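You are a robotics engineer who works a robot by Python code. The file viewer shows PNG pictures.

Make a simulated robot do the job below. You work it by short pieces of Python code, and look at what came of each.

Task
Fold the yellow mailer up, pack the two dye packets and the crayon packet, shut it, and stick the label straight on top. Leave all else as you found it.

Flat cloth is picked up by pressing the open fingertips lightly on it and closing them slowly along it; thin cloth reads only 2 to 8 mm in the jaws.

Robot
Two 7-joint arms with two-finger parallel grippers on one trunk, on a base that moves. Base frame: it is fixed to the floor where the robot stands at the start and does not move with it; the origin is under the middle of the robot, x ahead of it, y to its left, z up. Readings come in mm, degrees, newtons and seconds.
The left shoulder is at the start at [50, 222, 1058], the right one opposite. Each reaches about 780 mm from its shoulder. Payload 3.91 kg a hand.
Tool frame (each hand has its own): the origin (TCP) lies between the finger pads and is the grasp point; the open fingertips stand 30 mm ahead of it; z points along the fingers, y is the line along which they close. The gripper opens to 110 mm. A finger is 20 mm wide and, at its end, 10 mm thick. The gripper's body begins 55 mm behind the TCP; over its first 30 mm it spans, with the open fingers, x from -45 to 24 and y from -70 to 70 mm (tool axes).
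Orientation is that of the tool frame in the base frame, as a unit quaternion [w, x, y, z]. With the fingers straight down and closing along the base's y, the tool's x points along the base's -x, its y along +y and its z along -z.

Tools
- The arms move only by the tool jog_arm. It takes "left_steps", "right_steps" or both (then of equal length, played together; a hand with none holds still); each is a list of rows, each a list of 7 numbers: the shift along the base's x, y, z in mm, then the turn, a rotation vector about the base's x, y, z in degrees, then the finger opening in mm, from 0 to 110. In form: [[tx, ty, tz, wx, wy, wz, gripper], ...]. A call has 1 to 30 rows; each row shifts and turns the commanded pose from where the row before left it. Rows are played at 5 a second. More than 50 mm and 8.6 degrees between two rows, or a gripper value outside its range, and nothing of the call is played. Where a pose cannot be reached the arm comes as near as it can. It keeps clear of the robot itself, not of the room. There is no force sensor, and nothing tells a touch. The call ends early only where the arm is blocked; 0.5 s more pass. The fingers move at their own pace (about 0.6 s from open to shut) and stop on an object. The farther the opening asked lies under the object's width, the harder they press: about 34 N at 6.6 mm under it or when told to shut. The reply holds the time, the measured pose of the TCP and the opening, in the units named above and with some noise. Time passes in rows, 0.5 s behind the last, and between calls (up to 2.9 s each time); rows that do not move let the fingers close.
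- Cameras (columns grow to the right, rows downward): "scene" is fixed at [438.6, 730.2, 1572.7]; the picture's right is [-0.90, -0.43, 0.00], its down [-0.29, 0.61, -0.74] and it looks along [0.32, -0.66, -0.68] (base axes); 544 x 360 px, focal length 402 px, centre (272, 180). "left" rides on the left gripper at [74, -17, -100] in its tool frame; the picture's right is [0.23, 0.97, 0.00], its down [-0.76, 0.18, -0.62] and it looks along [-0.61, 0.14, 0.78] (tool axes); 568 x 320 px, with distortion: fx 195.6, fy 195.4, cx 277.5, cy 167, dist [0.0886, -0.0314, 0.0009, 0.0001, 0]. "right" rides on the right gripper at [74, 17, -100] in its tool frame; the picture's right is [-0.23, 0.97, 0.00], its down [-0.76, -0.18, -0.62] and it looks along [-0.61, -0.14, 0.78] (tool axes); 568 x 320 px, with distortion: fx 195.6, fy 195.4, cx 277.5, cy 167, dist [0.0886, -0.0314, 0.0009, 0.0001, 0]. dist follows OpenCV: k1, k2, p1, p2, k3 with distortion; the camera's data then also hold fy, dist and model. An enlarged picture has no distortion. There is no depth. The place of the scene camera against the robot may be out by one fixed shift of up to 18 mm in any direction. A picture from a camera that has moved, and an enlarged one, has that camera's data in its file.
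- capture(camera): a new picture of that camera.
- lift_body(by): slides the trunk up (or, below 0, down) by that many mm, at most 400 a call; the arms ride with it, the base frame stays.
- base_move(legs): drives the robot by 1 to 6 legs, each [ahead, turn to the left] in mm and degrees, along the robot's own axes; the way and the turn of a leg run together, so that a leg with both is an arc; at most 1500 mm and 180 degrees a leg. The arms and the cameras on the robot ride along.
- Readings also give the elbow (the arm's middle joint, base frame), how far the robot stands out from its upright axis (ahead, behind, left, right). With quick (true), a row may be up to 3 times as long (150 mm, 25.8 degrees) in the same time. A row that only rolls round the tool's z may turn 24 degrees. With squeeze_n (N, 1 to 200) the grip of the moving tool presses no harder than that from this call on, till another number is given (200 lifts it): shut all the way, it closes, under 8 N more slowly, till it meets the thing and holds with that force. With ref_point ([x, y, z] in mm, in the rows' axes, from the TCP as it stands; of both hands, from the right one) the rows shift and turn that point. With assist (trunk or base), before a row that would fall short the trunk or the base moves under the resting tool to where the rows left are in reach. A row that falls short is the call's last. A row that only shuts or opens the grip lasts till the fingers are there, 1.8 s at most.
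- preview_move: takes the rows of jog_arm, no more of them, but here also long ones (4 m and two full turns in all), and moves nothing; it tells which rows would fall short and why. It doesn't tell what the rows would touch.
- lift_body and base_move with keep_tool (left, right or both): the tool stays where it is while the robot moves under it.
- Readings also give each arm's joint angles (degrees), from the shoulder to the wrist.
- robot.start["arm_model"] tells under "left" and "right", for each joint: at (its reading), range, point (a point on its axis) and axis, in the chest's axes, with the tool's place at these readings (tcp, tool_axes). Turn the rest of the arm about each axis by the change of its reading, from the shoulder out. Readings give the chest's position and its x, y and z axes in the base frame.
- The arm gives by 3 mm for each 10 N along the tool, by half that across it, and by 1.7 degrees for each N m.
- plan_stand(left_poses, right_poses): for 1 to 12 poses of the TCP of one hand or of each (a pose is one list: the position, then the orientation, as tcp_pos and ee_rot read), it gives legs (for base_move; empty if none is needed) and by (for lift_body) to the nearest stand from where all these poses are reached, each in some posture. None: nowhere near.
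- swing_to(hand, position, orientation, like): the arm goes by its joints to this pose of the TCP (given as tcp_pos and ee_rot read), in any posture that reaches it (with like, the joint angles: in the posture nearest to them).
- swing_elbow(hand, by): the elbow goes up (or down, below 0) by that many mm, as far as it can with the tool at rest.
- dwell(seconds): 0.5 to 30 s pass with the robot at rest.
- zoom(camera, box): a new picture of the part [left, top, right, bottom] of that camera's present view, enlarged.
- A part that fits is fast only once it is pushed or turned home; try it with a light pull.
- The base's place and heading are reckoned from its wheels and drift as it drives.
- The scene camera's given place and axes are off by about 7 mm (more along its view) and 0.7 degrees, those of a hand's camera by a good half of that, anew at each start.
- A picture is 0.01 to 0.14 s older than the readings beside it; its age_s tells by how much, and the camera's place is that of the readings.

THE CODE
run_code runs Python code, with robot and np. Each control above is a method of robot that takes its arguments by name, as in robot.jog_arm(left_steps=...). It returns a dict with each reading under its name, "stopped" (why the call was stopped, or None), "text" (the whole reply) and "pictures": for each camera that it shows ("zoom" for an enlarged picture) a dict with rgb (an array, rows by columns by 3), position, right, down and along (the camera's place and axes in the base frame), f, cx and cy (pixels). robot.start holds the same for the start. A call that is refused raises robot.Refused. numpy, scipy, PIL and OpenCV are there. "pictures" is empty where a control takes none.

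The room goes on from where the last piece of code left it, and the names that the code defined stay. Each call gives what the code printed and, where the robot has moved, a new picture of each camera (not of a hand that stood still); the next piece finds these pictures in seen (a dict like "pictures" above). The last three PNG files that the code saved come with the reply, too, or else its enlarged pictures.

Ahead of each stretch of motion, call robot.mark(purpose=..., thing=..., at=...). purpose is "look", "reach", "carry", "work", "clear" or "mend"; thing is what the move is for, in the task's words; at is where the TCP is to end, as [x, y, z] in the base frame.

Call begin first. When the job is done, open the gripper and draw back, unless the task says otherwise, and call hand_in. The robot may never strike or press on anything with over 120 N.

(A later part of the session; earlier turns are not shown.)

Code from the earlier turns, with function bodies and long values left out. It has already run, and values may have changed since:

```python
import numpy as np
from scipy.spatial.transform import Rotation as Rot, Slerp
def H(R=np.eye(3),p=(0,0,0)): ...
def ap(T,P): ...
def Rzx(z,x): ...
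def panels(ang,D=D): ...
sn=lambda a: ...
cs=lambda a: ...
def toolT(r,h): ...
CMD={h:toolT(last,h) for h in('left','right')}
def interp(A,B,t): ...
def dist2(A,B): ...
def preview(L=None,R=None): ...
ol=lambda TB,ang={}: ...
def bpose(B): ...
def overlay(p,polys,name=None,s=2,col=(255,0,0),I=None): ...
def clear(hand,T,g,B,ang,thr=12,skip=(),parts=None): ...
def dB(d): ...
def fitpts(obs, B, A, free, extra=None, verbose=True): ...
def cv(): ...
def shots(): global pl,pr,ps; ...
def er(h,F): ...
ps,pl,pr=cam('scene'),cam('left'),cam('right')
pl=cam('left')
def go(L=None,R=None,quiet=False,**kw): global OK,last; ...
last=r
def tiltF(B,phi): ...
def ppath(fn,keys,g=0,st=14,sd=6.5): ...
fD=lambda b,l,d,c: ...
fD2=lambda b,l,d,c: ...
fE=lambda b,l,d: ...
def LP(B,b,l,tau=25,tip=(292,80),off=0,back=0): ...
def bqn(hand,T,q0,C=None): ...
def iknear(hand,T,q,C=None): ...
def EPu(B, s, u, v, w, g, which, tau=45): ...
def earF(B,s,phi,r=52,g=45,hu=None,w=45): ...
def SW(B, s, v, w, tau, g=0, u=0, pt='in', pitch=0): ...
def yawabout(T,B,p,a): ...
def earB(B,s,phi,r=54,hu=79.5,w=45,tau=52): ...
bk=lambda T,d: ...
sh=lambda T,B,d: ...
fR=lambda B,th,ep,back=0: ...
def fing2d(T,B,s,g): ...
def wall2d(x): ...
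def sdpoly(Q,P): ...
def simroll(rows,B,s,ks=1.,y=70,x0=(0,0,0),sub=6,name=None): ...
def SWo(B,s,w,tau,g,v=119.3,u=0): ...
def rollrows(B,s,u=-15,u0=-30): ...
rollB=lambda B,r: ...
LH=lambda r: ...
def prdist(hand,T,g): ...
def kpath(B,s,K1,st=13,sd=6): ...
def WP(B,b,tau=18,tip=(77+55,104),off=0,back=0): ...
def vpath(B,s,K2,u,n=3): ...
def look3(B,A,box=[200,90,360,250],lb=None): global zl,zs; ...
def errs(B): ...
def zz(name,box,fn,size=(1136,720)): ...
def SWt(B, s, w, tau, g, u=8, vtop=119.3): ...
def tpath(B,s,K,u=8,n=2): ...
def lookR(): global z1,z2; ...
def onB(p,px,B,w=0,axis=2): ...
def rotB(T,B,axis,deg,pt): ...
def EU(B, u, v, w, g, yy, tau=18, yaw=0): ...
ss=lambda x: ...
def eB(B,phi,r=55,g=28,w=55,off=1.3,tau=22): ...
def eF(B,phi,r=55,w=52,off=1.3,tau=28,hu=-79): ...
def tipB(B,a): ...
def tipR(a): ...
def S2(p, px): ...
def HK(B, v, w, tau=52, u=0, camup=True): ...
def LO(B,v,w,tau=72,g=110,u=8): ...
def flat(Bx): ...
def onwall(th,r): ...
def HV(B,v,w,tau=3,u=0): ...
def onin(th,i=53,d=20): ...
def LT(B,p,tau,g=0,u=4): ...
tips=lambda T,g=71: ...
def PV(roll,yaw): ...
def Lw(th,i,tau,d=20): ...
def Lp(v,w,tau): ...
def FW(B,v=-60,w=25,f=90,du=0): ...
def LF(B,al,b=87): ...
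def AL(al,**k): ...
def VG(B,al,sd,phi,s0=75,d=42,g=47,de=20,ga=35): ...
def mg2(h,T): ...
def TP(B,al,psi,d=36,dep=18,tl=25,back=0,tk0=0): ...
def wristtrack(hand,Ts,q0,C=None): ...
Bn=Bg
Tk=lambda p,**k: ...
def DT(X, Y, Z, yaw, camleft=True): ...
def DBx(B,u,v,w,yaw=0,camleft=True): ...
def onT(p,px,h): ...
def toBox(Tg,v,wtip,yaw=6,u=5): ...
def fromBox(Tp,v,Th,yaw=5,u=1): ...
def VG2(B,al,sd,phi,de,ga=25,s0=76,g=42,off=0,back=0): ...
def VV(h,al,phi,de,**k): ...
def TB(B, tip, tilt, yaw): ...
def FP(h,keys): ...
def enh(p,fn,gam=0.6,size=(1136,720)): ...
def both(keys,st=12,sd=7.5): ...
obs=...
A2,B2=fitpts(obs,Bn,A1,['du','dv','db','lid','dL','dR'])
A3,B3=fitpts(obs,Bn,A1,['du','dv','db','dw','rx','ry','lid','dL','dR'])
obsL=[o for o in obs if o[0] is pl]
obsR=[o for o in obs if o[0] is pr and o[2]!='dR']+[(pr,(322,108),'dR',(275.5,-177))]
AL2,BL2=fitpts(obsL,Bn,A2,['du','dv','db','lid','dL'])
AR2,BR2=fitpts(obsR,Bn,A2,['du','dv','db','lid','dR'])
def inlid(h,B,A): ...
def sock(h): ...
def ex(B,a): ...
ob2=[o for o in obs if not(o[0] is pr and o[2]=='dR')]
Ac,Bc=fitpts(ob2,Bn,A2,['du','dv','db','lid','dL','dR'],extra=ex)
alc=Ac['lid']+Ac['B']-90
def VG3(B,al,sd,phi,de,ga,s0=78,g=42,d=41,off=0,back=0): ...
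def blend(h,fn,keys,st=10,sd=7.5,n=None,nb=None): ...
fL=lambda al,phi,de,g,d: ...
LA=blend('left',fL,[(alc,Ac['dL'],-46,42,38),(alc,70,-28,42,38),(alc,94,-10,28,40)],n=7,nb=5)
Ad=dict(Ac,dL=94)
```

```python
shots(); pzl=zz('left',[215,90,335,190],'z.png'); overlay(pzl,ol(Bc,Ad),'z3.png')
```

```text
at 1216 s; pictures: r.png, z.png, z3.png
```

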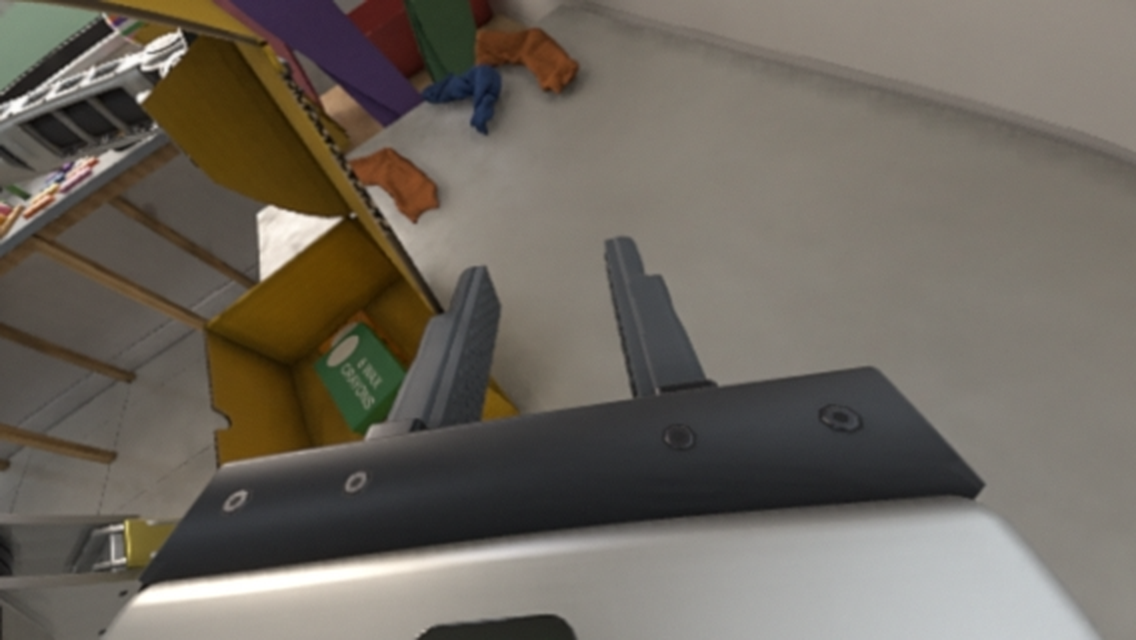

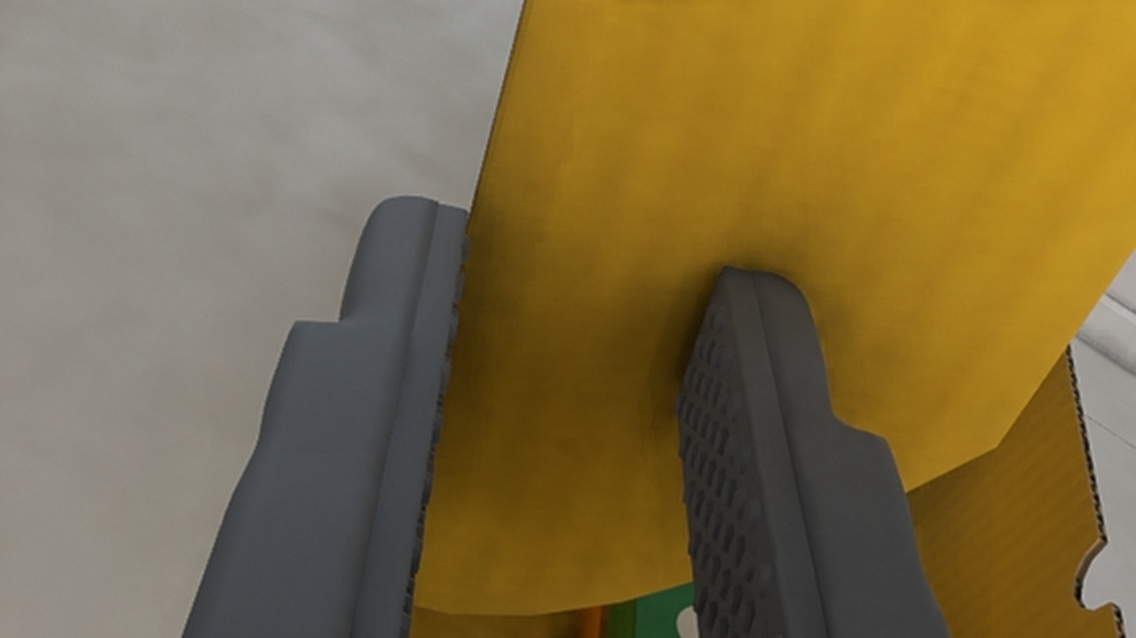

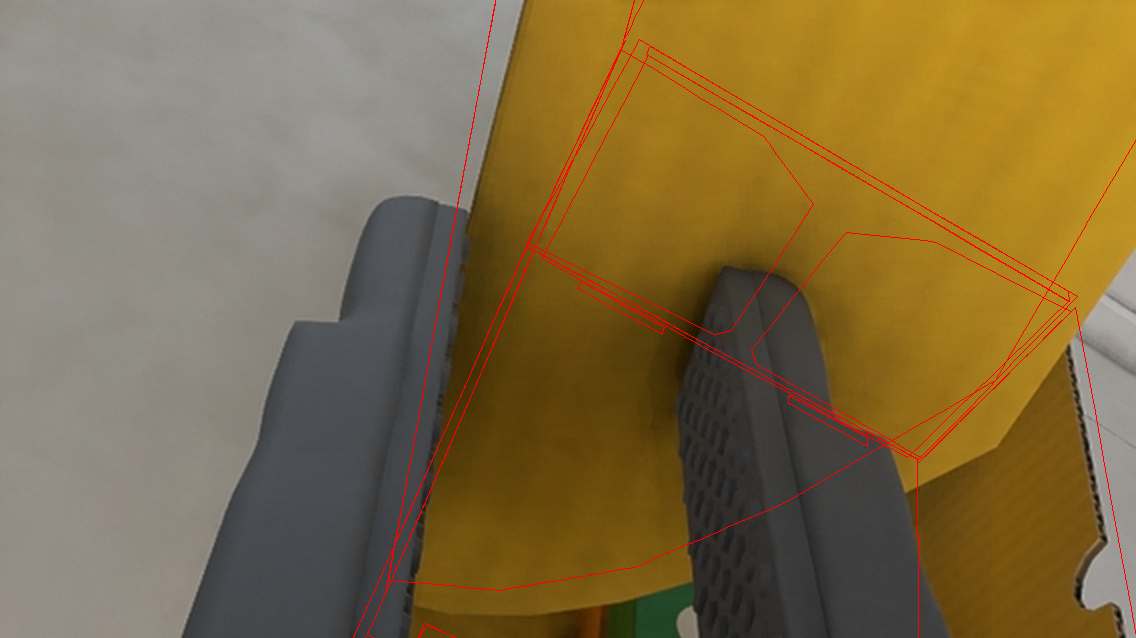

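```python
def ex(B,a):
    P=panels(a); q=ap(np.linalg.inv(B@P['dR'][0]),sock('right')); 
    q2=ap(np.linalg.inv(B@P['dL'][0]),ap(toolT(last,'left'),(10,last['left_gripper_width']/2+4,30)))
    return np.array([(abs(q[1])-177)*3,q[2]*3,(q2[2]+1.3)*3])
obs=[(pl,(773,193),'dL',(275.5,177)),(pl,(583,8),'dL',(299,108.5)),(pl,(688,322),'dL',(221.5,177)),(pl,(712,285),'oR',(-77.5,-197)),
(pr,(207,324),'oL',(-77.5,197)),(pr,(290,365),'base',(-75,110)),(pr,(265,42),'lid',(305,-108.5)),(pr,(352,214),'oL',(77.5,197)),(pr,(140,100),'dL',(275.5,177)),(pr,(520,414),'base',(77,-117.5)),
(ps,(611,389),'oR',(-77.5,-197)),(ps,(479,551),'base',(-77,117.5)),(ps,(349,324),'lid',(305,108.5)),(ps,(528,235),'dR',(275.5,-177))]
Ae,Be=fitpts(obs,Bc,Ad,['du','dv','db','lid','dL','dR'],extra=ex); print(Ae['lid']+Ae['B']-90,bpose(Be))
Af,Bf=fitpts(obs,Bc,Ad,['du','dv','db','dw','rx','ry','lid','dL','dR'],extra=ex)
print(inlid('left',Be,Ae),inlid('right',Be,Ae))
overlay(ps,ol(Be,Ae),'s.png');overlay(pl,ol(Be,Ae),'l.png');overlay(pr,ol(Be,Ae),'r.png')
```

```text
{'du': 0.1, 'dv': 1.1, 'db': 0.5, 'lid': -8.2, 'dL': 89.3, 'dR': 3.3} res [ 11.  -9.   2. -14.   1.  -3.  -3. -11.  -5.  -3.  -1.  -1.  -2.   1.  -2.  -4.  -2.  -6.  -1.  -5.  -2.  -1.   1.  -1.  -4.  -0.   3.  -3.  -4.
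   0.   9.]
-11.200000000000003 [656.6 455.5   7.9 803.6]
{'du': -0.4, 'dv': 0.1, 'db': 0.6, 'dw': -1.9, 'rx': -0.5, 'ry': -0.2, 'lid': -8.5, 'dL': 91.8, 'dR': 2.9} res [  4.  -2.  -1.   2.  -3.  -2.  -3. -10.  -2.   0.   1.   2.  -2.   4.  -1.  -1.   1.  -1.  -0.  -4.  -1.  -0.   2.   0.  -4.   3.   2.  -2.  -3.
   0.   7.]
[array([79.3, -2.3, 38. ]), array([81.9, 24.3, 42.3]), array([78. ,  3.8,  0.9])] [array([ 83.2,  45.1, -12.8]), array([88.4, 67.2,  1.8]), array([ 84.2,  73.6, -56.5])]
at 1216 s; pictures: s.png, l.png, r.png
```

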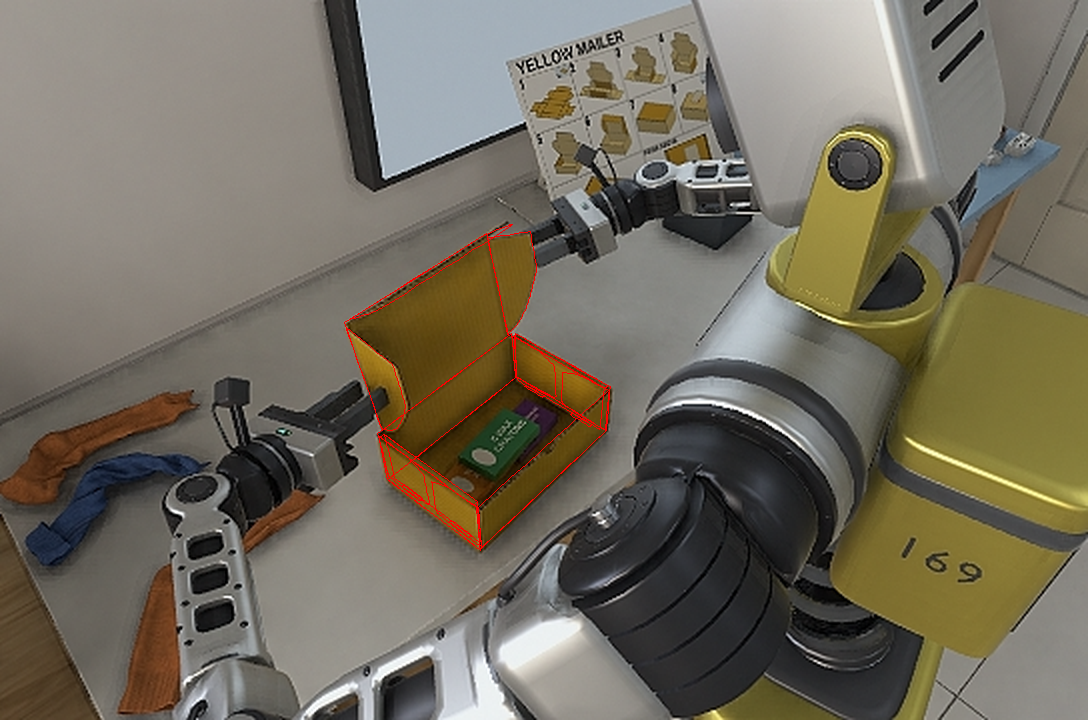

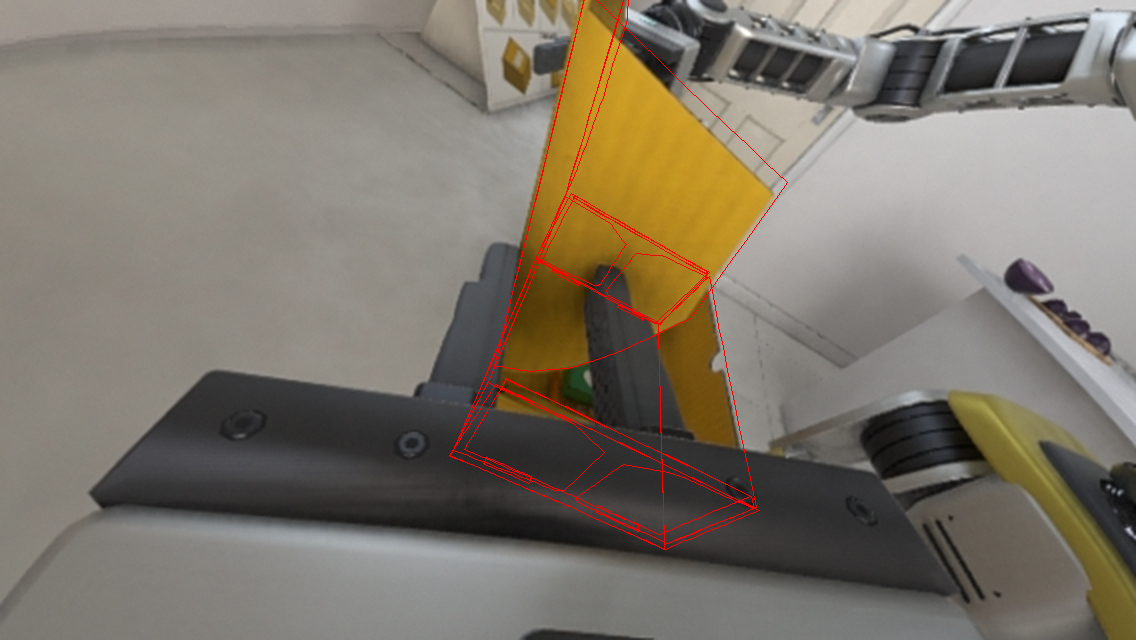

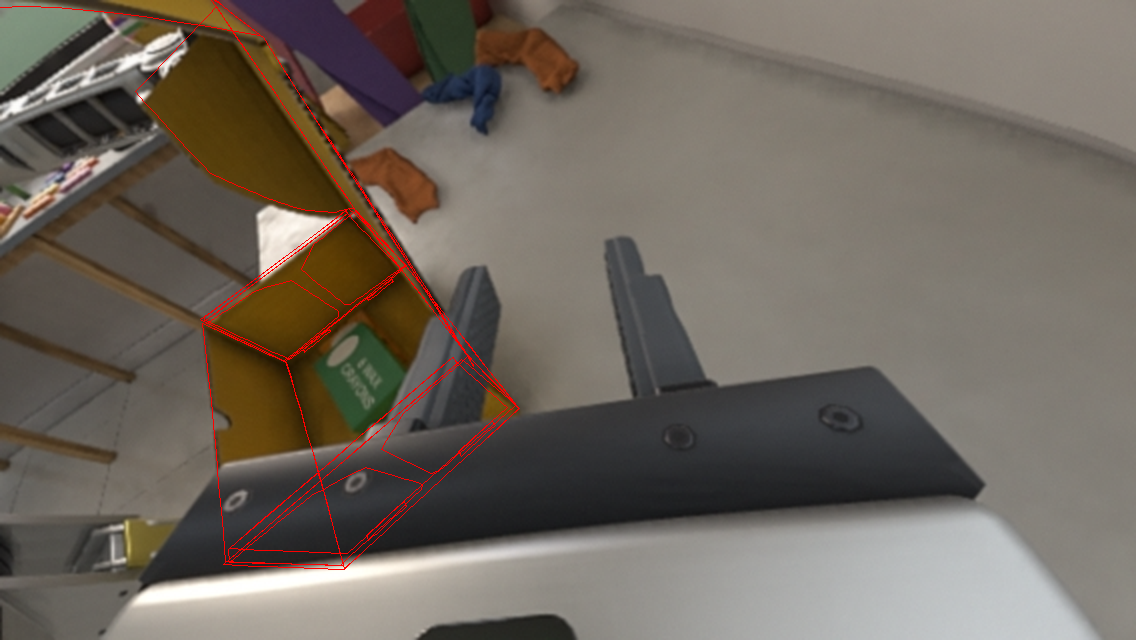

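```python
Fl=Be@panels(Ae)['lid'][0]
def rotF(T,F,axis,deg,ptW):   # turn about F's axis through a world point
    R=Rot.from_rotvec(F[:3,axis]*np.radians(deg)).as_matrix(); return H(R@T[:3,:3],ptW+R@(T[:3,3]-ptW))
def de_of(h,F): 
    f=F[:3,:3].T@CMD[h][:3,2]; return np.degrees(np.arctan2(f[2],abs(f[1])))
TL0=CMD['left']; tipL=ap(TL0,(10,28/2+2,30))
La=TL0@H(np.eye(3),(0,4,0)); Lb=rotF(La,Fl,0,-8,tipL)
TR0=CMD['right']; sk=ap(TR0,(10,-(21+12),2))
def RS(z,inn,rot): return sh(rotF(TR0,Fl,0,rot,sk),Fl,[0,inn,z])
def de_T(T,F): f=F[:3,:3].T@T[:3,2]; return round(np.degrees(np.arctan2(f[2],abs(f[1]))),1)
print(de_T(TL0,Fl),de_T(Lb,Fl),de_T(TR0,Fl),de_T(RS(0,0,-9),Fl))
print(ap(np.linalg.inv(Fl)@Lb,[(10,-10,30),(10,-20,30),(10,10,30),(10,20,30)]).round(1)-[155.5,108.5,0])
Lr=[(La,20),(La,20),(Lb,20)]
Rr=[(RS(*k),42) for k in[(1,0,-3),(2,0,-6),(4,1,-8),(9,4,-9),(14,9,-10),(21,12,-10),(30,16,-10),(40,22,-10)]]
preview(Lr,Rr)
```

```text
-9.3 -1.3 -33.3 -42.3
[[78.5 -1.2  6.3]
 [78.1 -1.  -3.7]
 [79.3 -1.8 26.3]
 [79.6 -2.  36.3]]
preview 8 rows: every row is in reach
at 1216 s; pictures: scene
```

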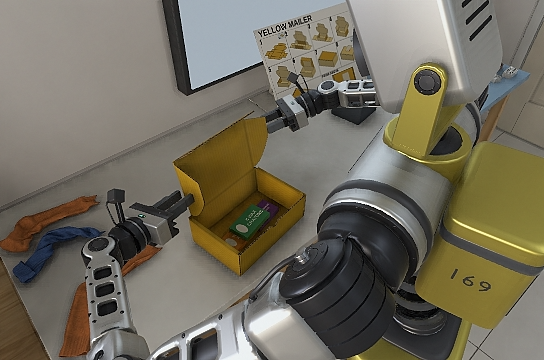

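```python
robot.mark(purpose='work',thing='right dust flap of the yellow mailer',at=Rr[-1][0][:3,3].round().tolist())
go(Lr,Rr); print(er('left',Fl),er('right',Fl))
shots(); Ag=dict(Ae,dR=45)
overlay(ps,ol(Be,Ag),'s.png');overlay(pl,ol(Be,Ag),'l.png');overlay(pr,ol(Be,Ag),'r.png')
```

```text
left tcp [889.9 290.1 954.5] err [-0.6  1.8 -0.3] rot err [ 0.1  0.3 -0. ] grip 19.9 q [45.8, 29.5, -58.7, 65.7, 141.5, -67.8, 94.9]
right tcp [809.5 -20.5 963.8] err [ 0.2 -2.2 -0. ] rot err [-0.2  0.1  0. ] grip 42.0 q [-11.4, 71.9, -15.4, 113.0, 140.4, -13.1, 105.0]
t 1217.8 chest [409.4, 302.8, 1215.8] stopped None
(array([-0.5,  1.6,  1. ]), array([-0. ,  0.3, -0.1]), 19.9) (array([ 0.1, -2.1, -0.7]), array([-0. ,  0.1,  0.2]), 42.0)
at 1218 s; pictures: scene, right, left, s.png, l.png, r.png
```

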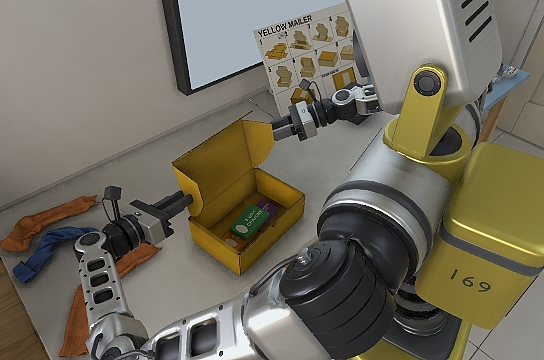

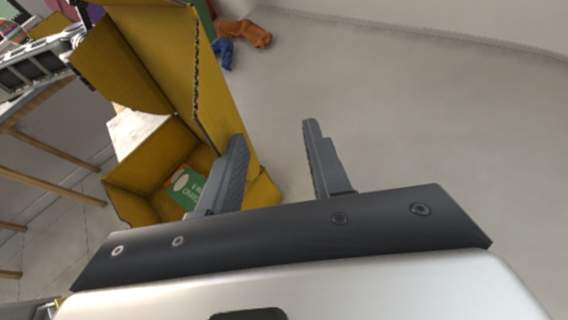

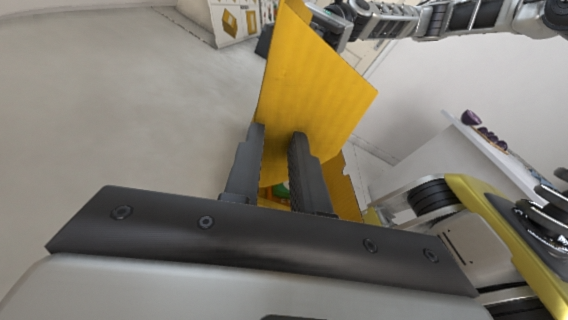

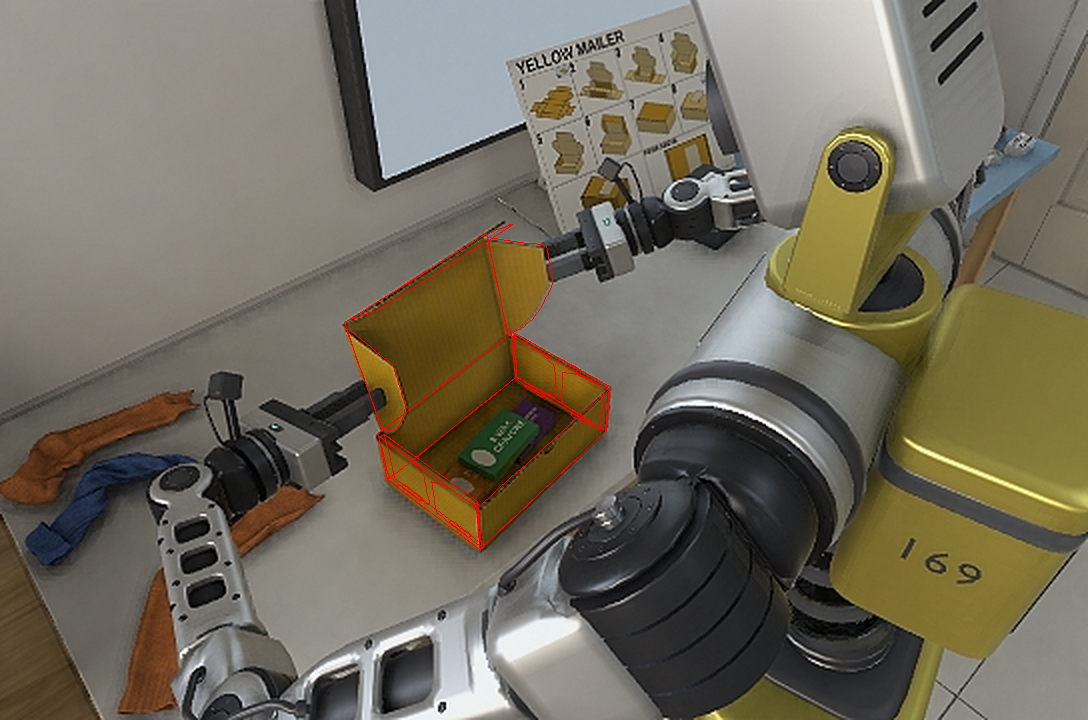

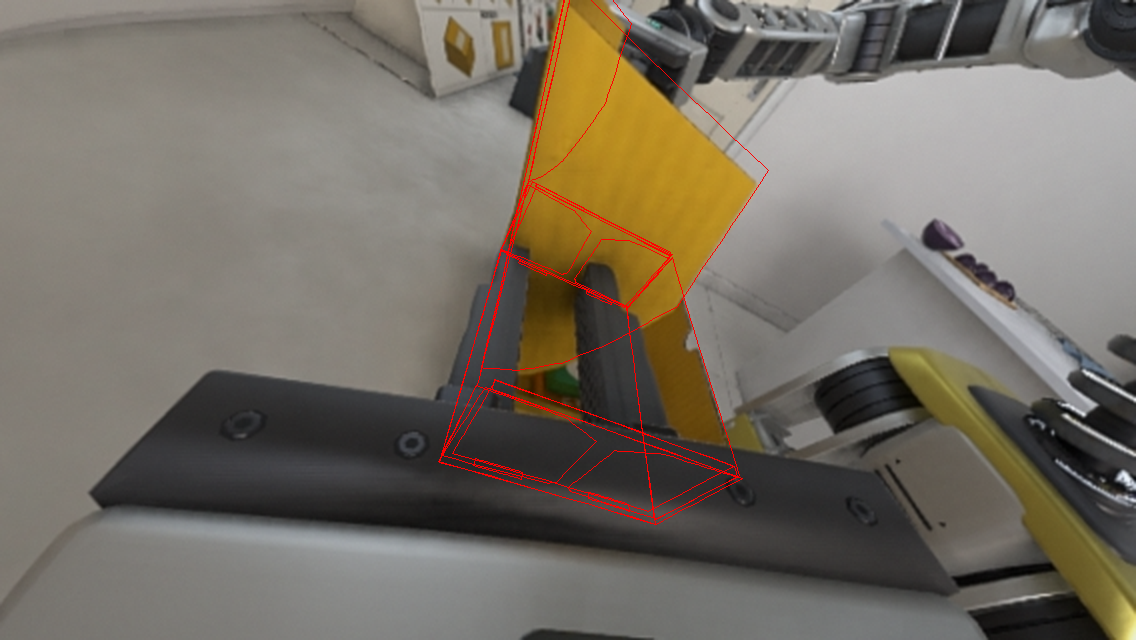

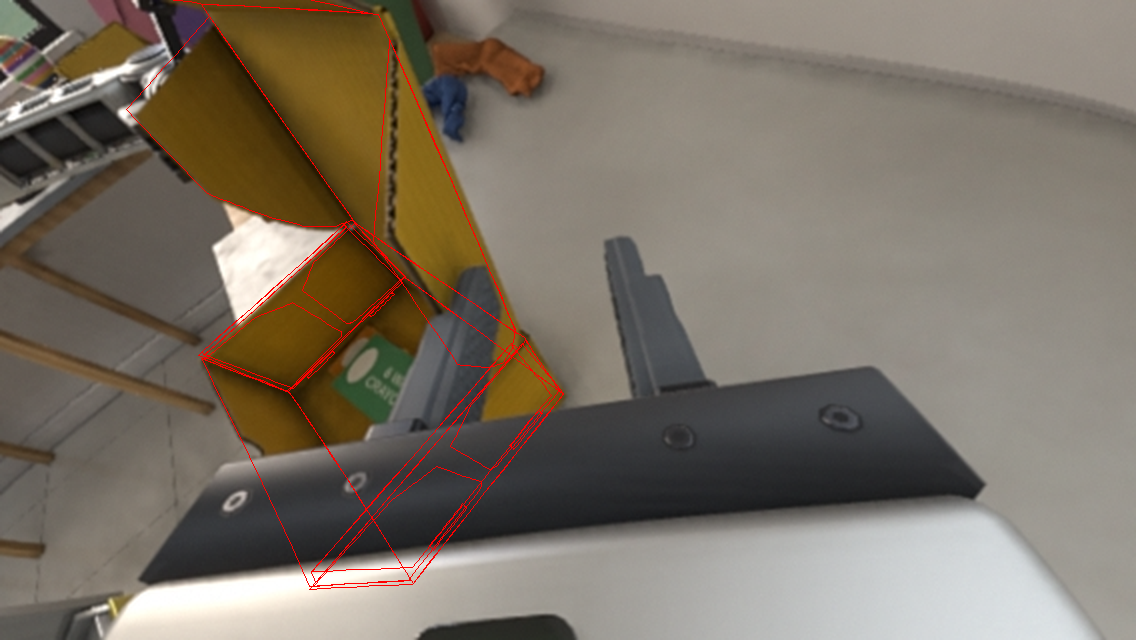

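```python
def ex(B,a):
    P=panels(a); q=ap(np.linalg.inv(B@P['dR'][0]),sock('right')); g=last['left_gripper_width']; TLm=toolT(last,'left')
    q2=ap(np.linalg.inv(B@P['dL'][0]),ap(TLm,(10,g/2+2,30))); q3=ap(np.linalg.inv(B@P['dL'][0]),ap(TLm,(10,-g/2-2,30)))
    return np.array([(abs(q[1])-177)*3,q[2]*3,(q2[2]+1.3)*3,(q3[2]+1.3)*6])
obs=[(pl,(755,182),'dL',(275.5,177)),(pl,(678,307),'dL',(221.5,177)),
(pr,(203,358),'oL',(-77.5,197)),(pr,(290,390),'base',(-75,110)),(pr,(384,12),'lid',(305,-108.5)),(pr,(350,225),'oL',(77.5,197)),(pr,(130,113),'dL',(275.5,177)),(pr,(565,395),'base',(77,-117.5)),(pr,(392,240),'dR',(275.5,-177)),(pr,(527,333),'oR',(77.5,-197)),
(ps,(611,389),'oR',(-77.5,-197)),(ps,(479,551),'base',(-77,117.5)),(ps,(345,324),'lid',(305,108.5)),(ps,(546,246),'dR',(275.5,-177))]
Ah,Bh_=fitpts(obs,Be,Ag,['du','dv','db','lid','dL','dR'],extra=ex); alh=Ah['lid']+Ah['B']-90; print(alh,bpose(Bh_))
Fl=Bh_@panels(Ah)['lid'][0]
def tips(h,T,g,F):
    s=1 if h=='left' else -1; P=ap(np.linalg.inv(F)@T,[(10,s*(g/2+10),30),(10,s*g/2,30),(10,-s*g/2,30),(10,-s*(g/2+10),30)])
    return np.c_[P[:,0]-155.5,np.abs(P[:,1])-108.5,P[:,2]].round(1)
for h in('left','right'): print(h,tips(h,toolT(last,h),last[h+'_gripper_width'],Fl).tolist(),de_T(CMD[h],Fl))
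zz('left',[215,90,335,190],'z.png')
```

```text
{'du': 2.6, 'dv': -1.9, 'db': 0.7, 'lid': -7.5, 'dL': 88.9, 'dR': 43.9} res [  8.  -9.  -5.  -1.  -1.  -1.   5.   4.  -1.   2.  -0.  -2.  -1.   0.   3.  -4.  -3.  -1.   0.   6.  -3.  -4.   2.  -3.   1.  -1.  -1.  -1. -10.
   3.   3.   1.]
-10.5 [659.5 453.9   8.7 803.6]
left [[79.4, 0.7, 37.4], [78.9, 0.9, 27.4], [77.8, 1.1, 7.5], [77.2, 1.3, -2.4]] -0.5
right [[83.1, 27.8, 25.5], [83.2, 34.8, 18.3], [83.6, 63.8, -12.1], [83.6, 70.8, -19.3]] -43.9
at 1218 s; pictures: z.png
```

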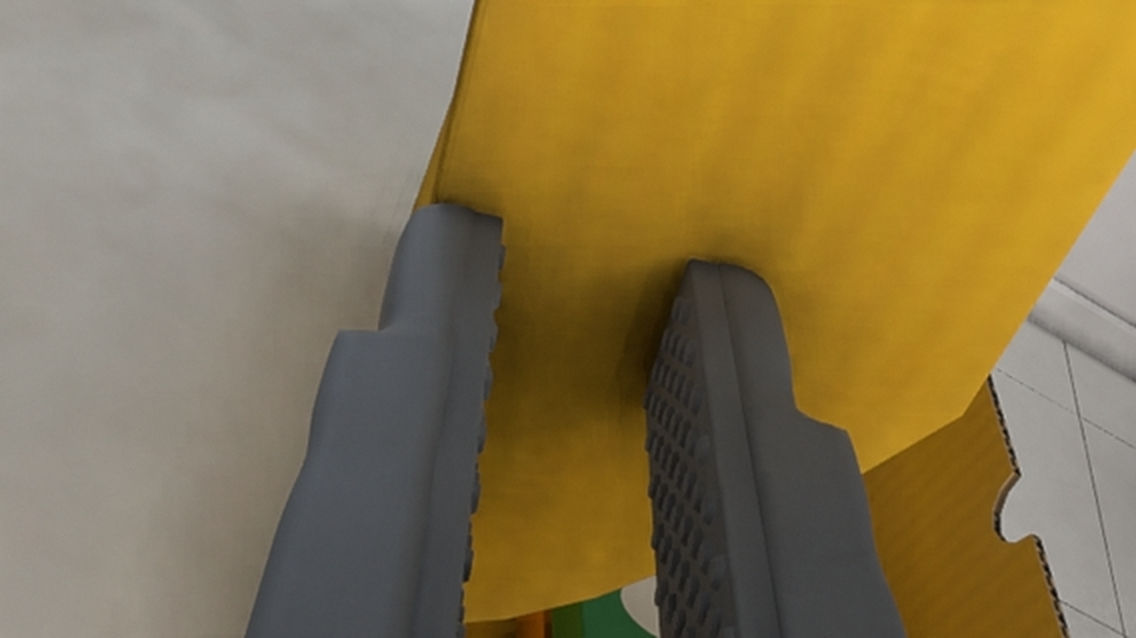

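```python
fR=lambda al,phi,de,g,d,inn:(sh(VG3(Bh_,al,-1,phi,de,10,s0=83,g=g,d=d),Fl,[0,inn,0]),g)
RA=blend('right',fR,[(alh,44,-44,42,38,1.5),(alh,70,-28,32,38,1.5),(alh,97,-7,21,38,3)],n=7,nb=4)
print([round(float(g),1) for T,g in RA]); print(tips('right',RA[-1][0],21,Fl).tolist())
TL0=CMD['left']; Lc=rotF(TL0,Fl,0,7,ap(TL0,(10,-15,30))); print(de_T(Lc,Fl),tips('left',Lc,20,Fl).tolist())
LA=[(interp(TL0,Lc,k/7),20) for k in range(1,8)]
preview(LA,RA)
```

```text
right start offset [ 1.2 -1.1  0. ] [ 0.1 -1.4 -0.4] rows 7
[38.7, 35.4, 32.1, 29.3, 26.5, 23.8, 21.0]
[[83.0, -6.3, 37.9], [83.0, -5.1, 27.9], [83.0, -2.6, 7.1], [83.0, -1.3, -2.8]]
-7.5 [[79.8, -5.1, 36.2], [79.3, -3.8, 26.3], [78.4, -1.0, 6.5], [77.9, 0.3, -3.4]]
preview 7 rows: every row is in reach
at 1218 s; pictures: scene
```

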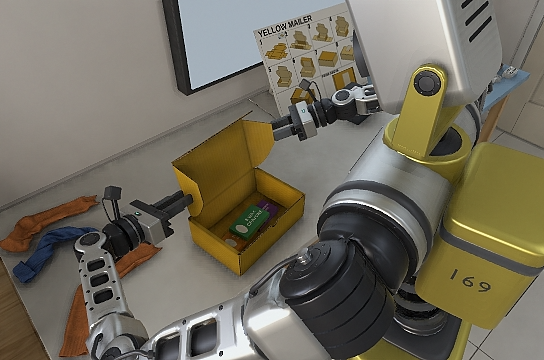

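```python
def regrip(h,rows,gs):   # keep the front finger where it was planned
    s=1 if h=='left' else -1; return [(T@H(np.eye(3),(0,s*(g-g2)/2,0)),g2) for (T,g),g2 in zip(rows,gs)]
RA=regrip('right',RA,[42,38,34,30,26,21,21]); RA[-1]=(sh(RA[-1][0],Fl,[0,0.7,0]),21)
robot.mark(purpose='work',thing='right dust flap of the yellow mailer',at=RA[-1][0][:3,3].round().tolist())
go(LA,RA); print(er('left',Fl),er('right',Fl))
shots(); Ag=dict(Ah,dR=97,dL=97)
overlay(ps,ol(Bh_,Ag),'s.png');overlay(pl,ol(Bh_,Ag),'l.png');overlay(pr,ol(Bh_,Ag),'r.png')
for h in('left','right'): print(h,tips(h,toolT(last,h),last[h+'_gripper_width'],Fl).tolist(),de_T(CMD[h],Fl))
```

```text
left tcp [886.5 288.3 954.9] err [-0.1  1.2 -0.6] rot err [0.1 0.3 0. ] grip 19.7 q [43.1, 34.0, -59.5, 75.3, 141.5, -56.2, 97.2]
right tcp [823.5  21.5 962. ] err [ 0.2 -1.4  0.1] rot err [-0.   0.2  0.2] grip 20.6 q [18.6, 53.5, -27.9, 84.9, 136.9, -65.5, 98.0]
t 1219.6 chest [409.5, 302.7, 1216.3] stopped None
(array([-0.6,  1.2,  0.2]), array([ 0. ,  0.3, -0. ]), 19.7) (array([ 0.1, -1.3, -0.5]), array([0.2, 0.2, 0.1]), 20.6)
left [[79.3, -3.9, 36.2], [78.7, -2.6, 26.4], [77.7, 0.1, 6.9], [77.1, 1.5, -3.0]] -7.5
right [[83.1, -5.6, 37.3], [83.1, -4.4, 27.3], [83.0, -2.0, 6.9], [83.0, -0.8, -3.0]] -7.0
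at 1220 s; pictures: scene, right, left, s.png, l.png, r.png
```

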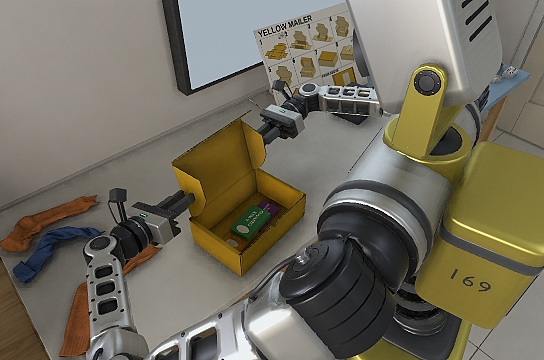

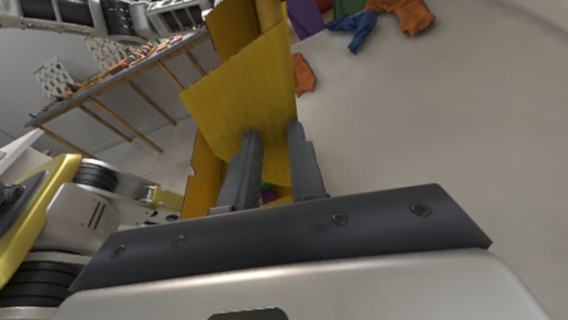

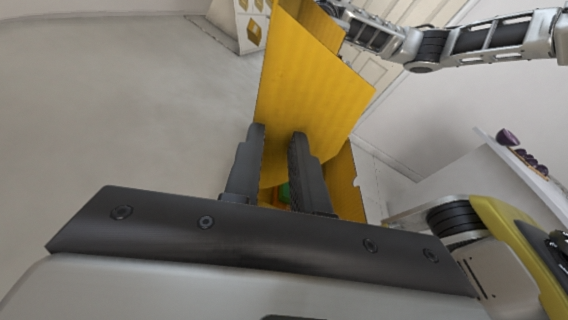

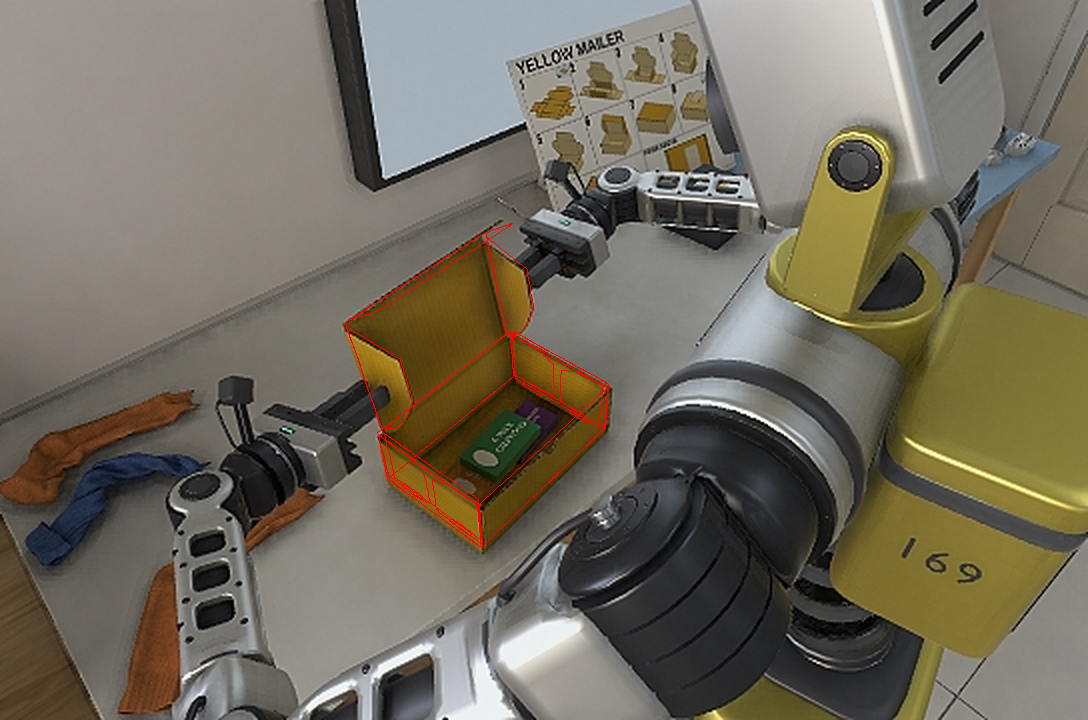

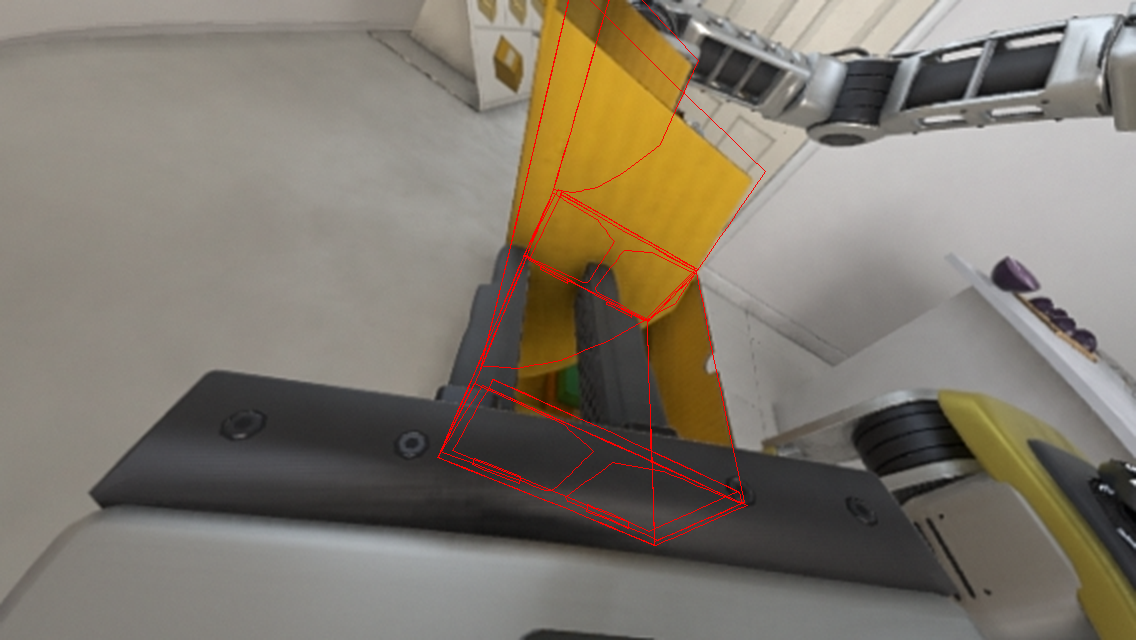

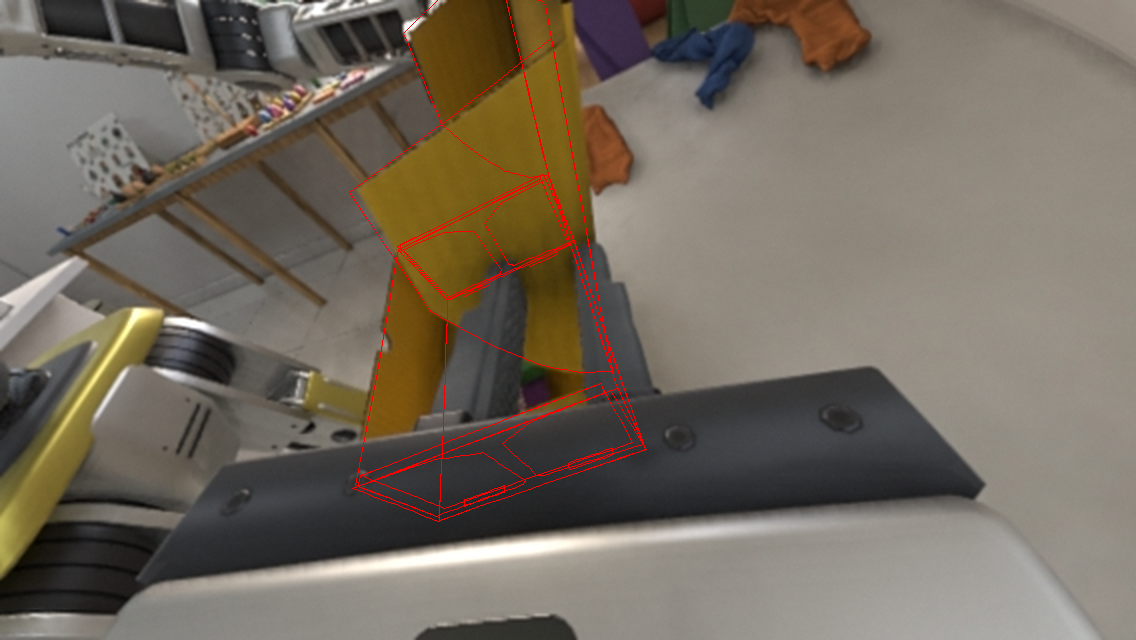

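```python
Bn=Bh_@dB(dict(du=-1,dv=1)); Bi=np.linalg.inv(Bn); al0=-12.3
F0=LF(Bn,al0); relL=np.linalg.inv(F0)@CMD['left']; relR=np.linalg.inv(F0)@CMD['right']
def lidrows(a0,a1,st=6.0,gl=20,gr=21):
    n=int(np.ceil(abs(a1-a0)/st)); As=[a0+(a1-a0)*k/n for k in range(1,n+1)]
    return [(LF(Bn,a)@relL,gl) for a in As],[(LF(Bn,a)@relR,gr) for a in As]
for a in(20,35,45,52):
    A_=AL(a,tk=64,dL=97,dR=97); print(a,clear('left',LF(Bn,a)@relL,20,Bn,A_,25,skip=('dL','lid')),clear('right',LF(Bn,a)@relR,21,Bn,A_,25,skip=('dR','lid')))
L,R=lidrows(al0,52); preview(L,R)
```

```text
20 [] []
35 [] []
45 [('f+', 'oL', 13), ('f+', 'sL', 13), ('f+', 'iL', 13)] [('f-', 'oR', 16), ('f-', 'sR', 15), ('f-', 'iR', 15)]
52 [('f+', 'eBL', 18), ('f+', 'oL', 5), ('f+', 'sL', 4), ('f+', 'iL', 5), ('body', 'table', 20)] [('f-', 'eBR', 21), ('f-', 'oR', 6), ('f-', 'sR', 6), ('f-', 'iR', 7)]
preview 11 rows: every row is in reach
at 1220 s; pictures: scene
```

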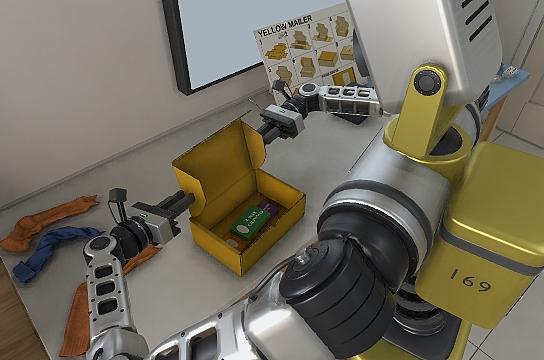

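```python
L,R=lidrows(al0,32)
robot.mark(purpose='work',thing='lid of the yellow mailer',at=R[-1][0][:3,3].round().tolist())
go(L,R); F1=LF(Bn,32); print(er('left',F1),er('right',F1))
shots(); Ag=AL(32,tk=64,dR=97,dL=97)
overlay(ps,ol(Bn,Ag),'s.png');overlay(pl,ol(Bn,Ag),'l.png');overlay(pr,ol(Bn,Ag),'r.png')
```

```text
left tcp [836.1 300.2 930.2] err [-1.7  1.3  0.4] rot err [-0.1 -0.   0.1] grip 19.7 q [25.5, 34.6, -46.7, 83.6, 138.2, -55.1, 48.4]
right tcp [769.3  35.  933.8] err [-0.7 -0.9 -1.2] rot err [-0.3 -0.  -0.3] grip 20.5 q [-5.6, 48.3, -10.4, 95.1, 136.6, -60.2, 47.5]
t 1221.7 chest [409.4, 302.7, 1215.7] stopped None
(array([1.4, 0.9, 1.4]), array([ 0.1, -0. ,  0. ]), 19.7) (array([-0.7, -1. ,  1. ]), array([-0.1, -0.1,  0.3]), 20.5)
at 1222 s; pictures: scene, right, left, s.png, l.png, r.png
```

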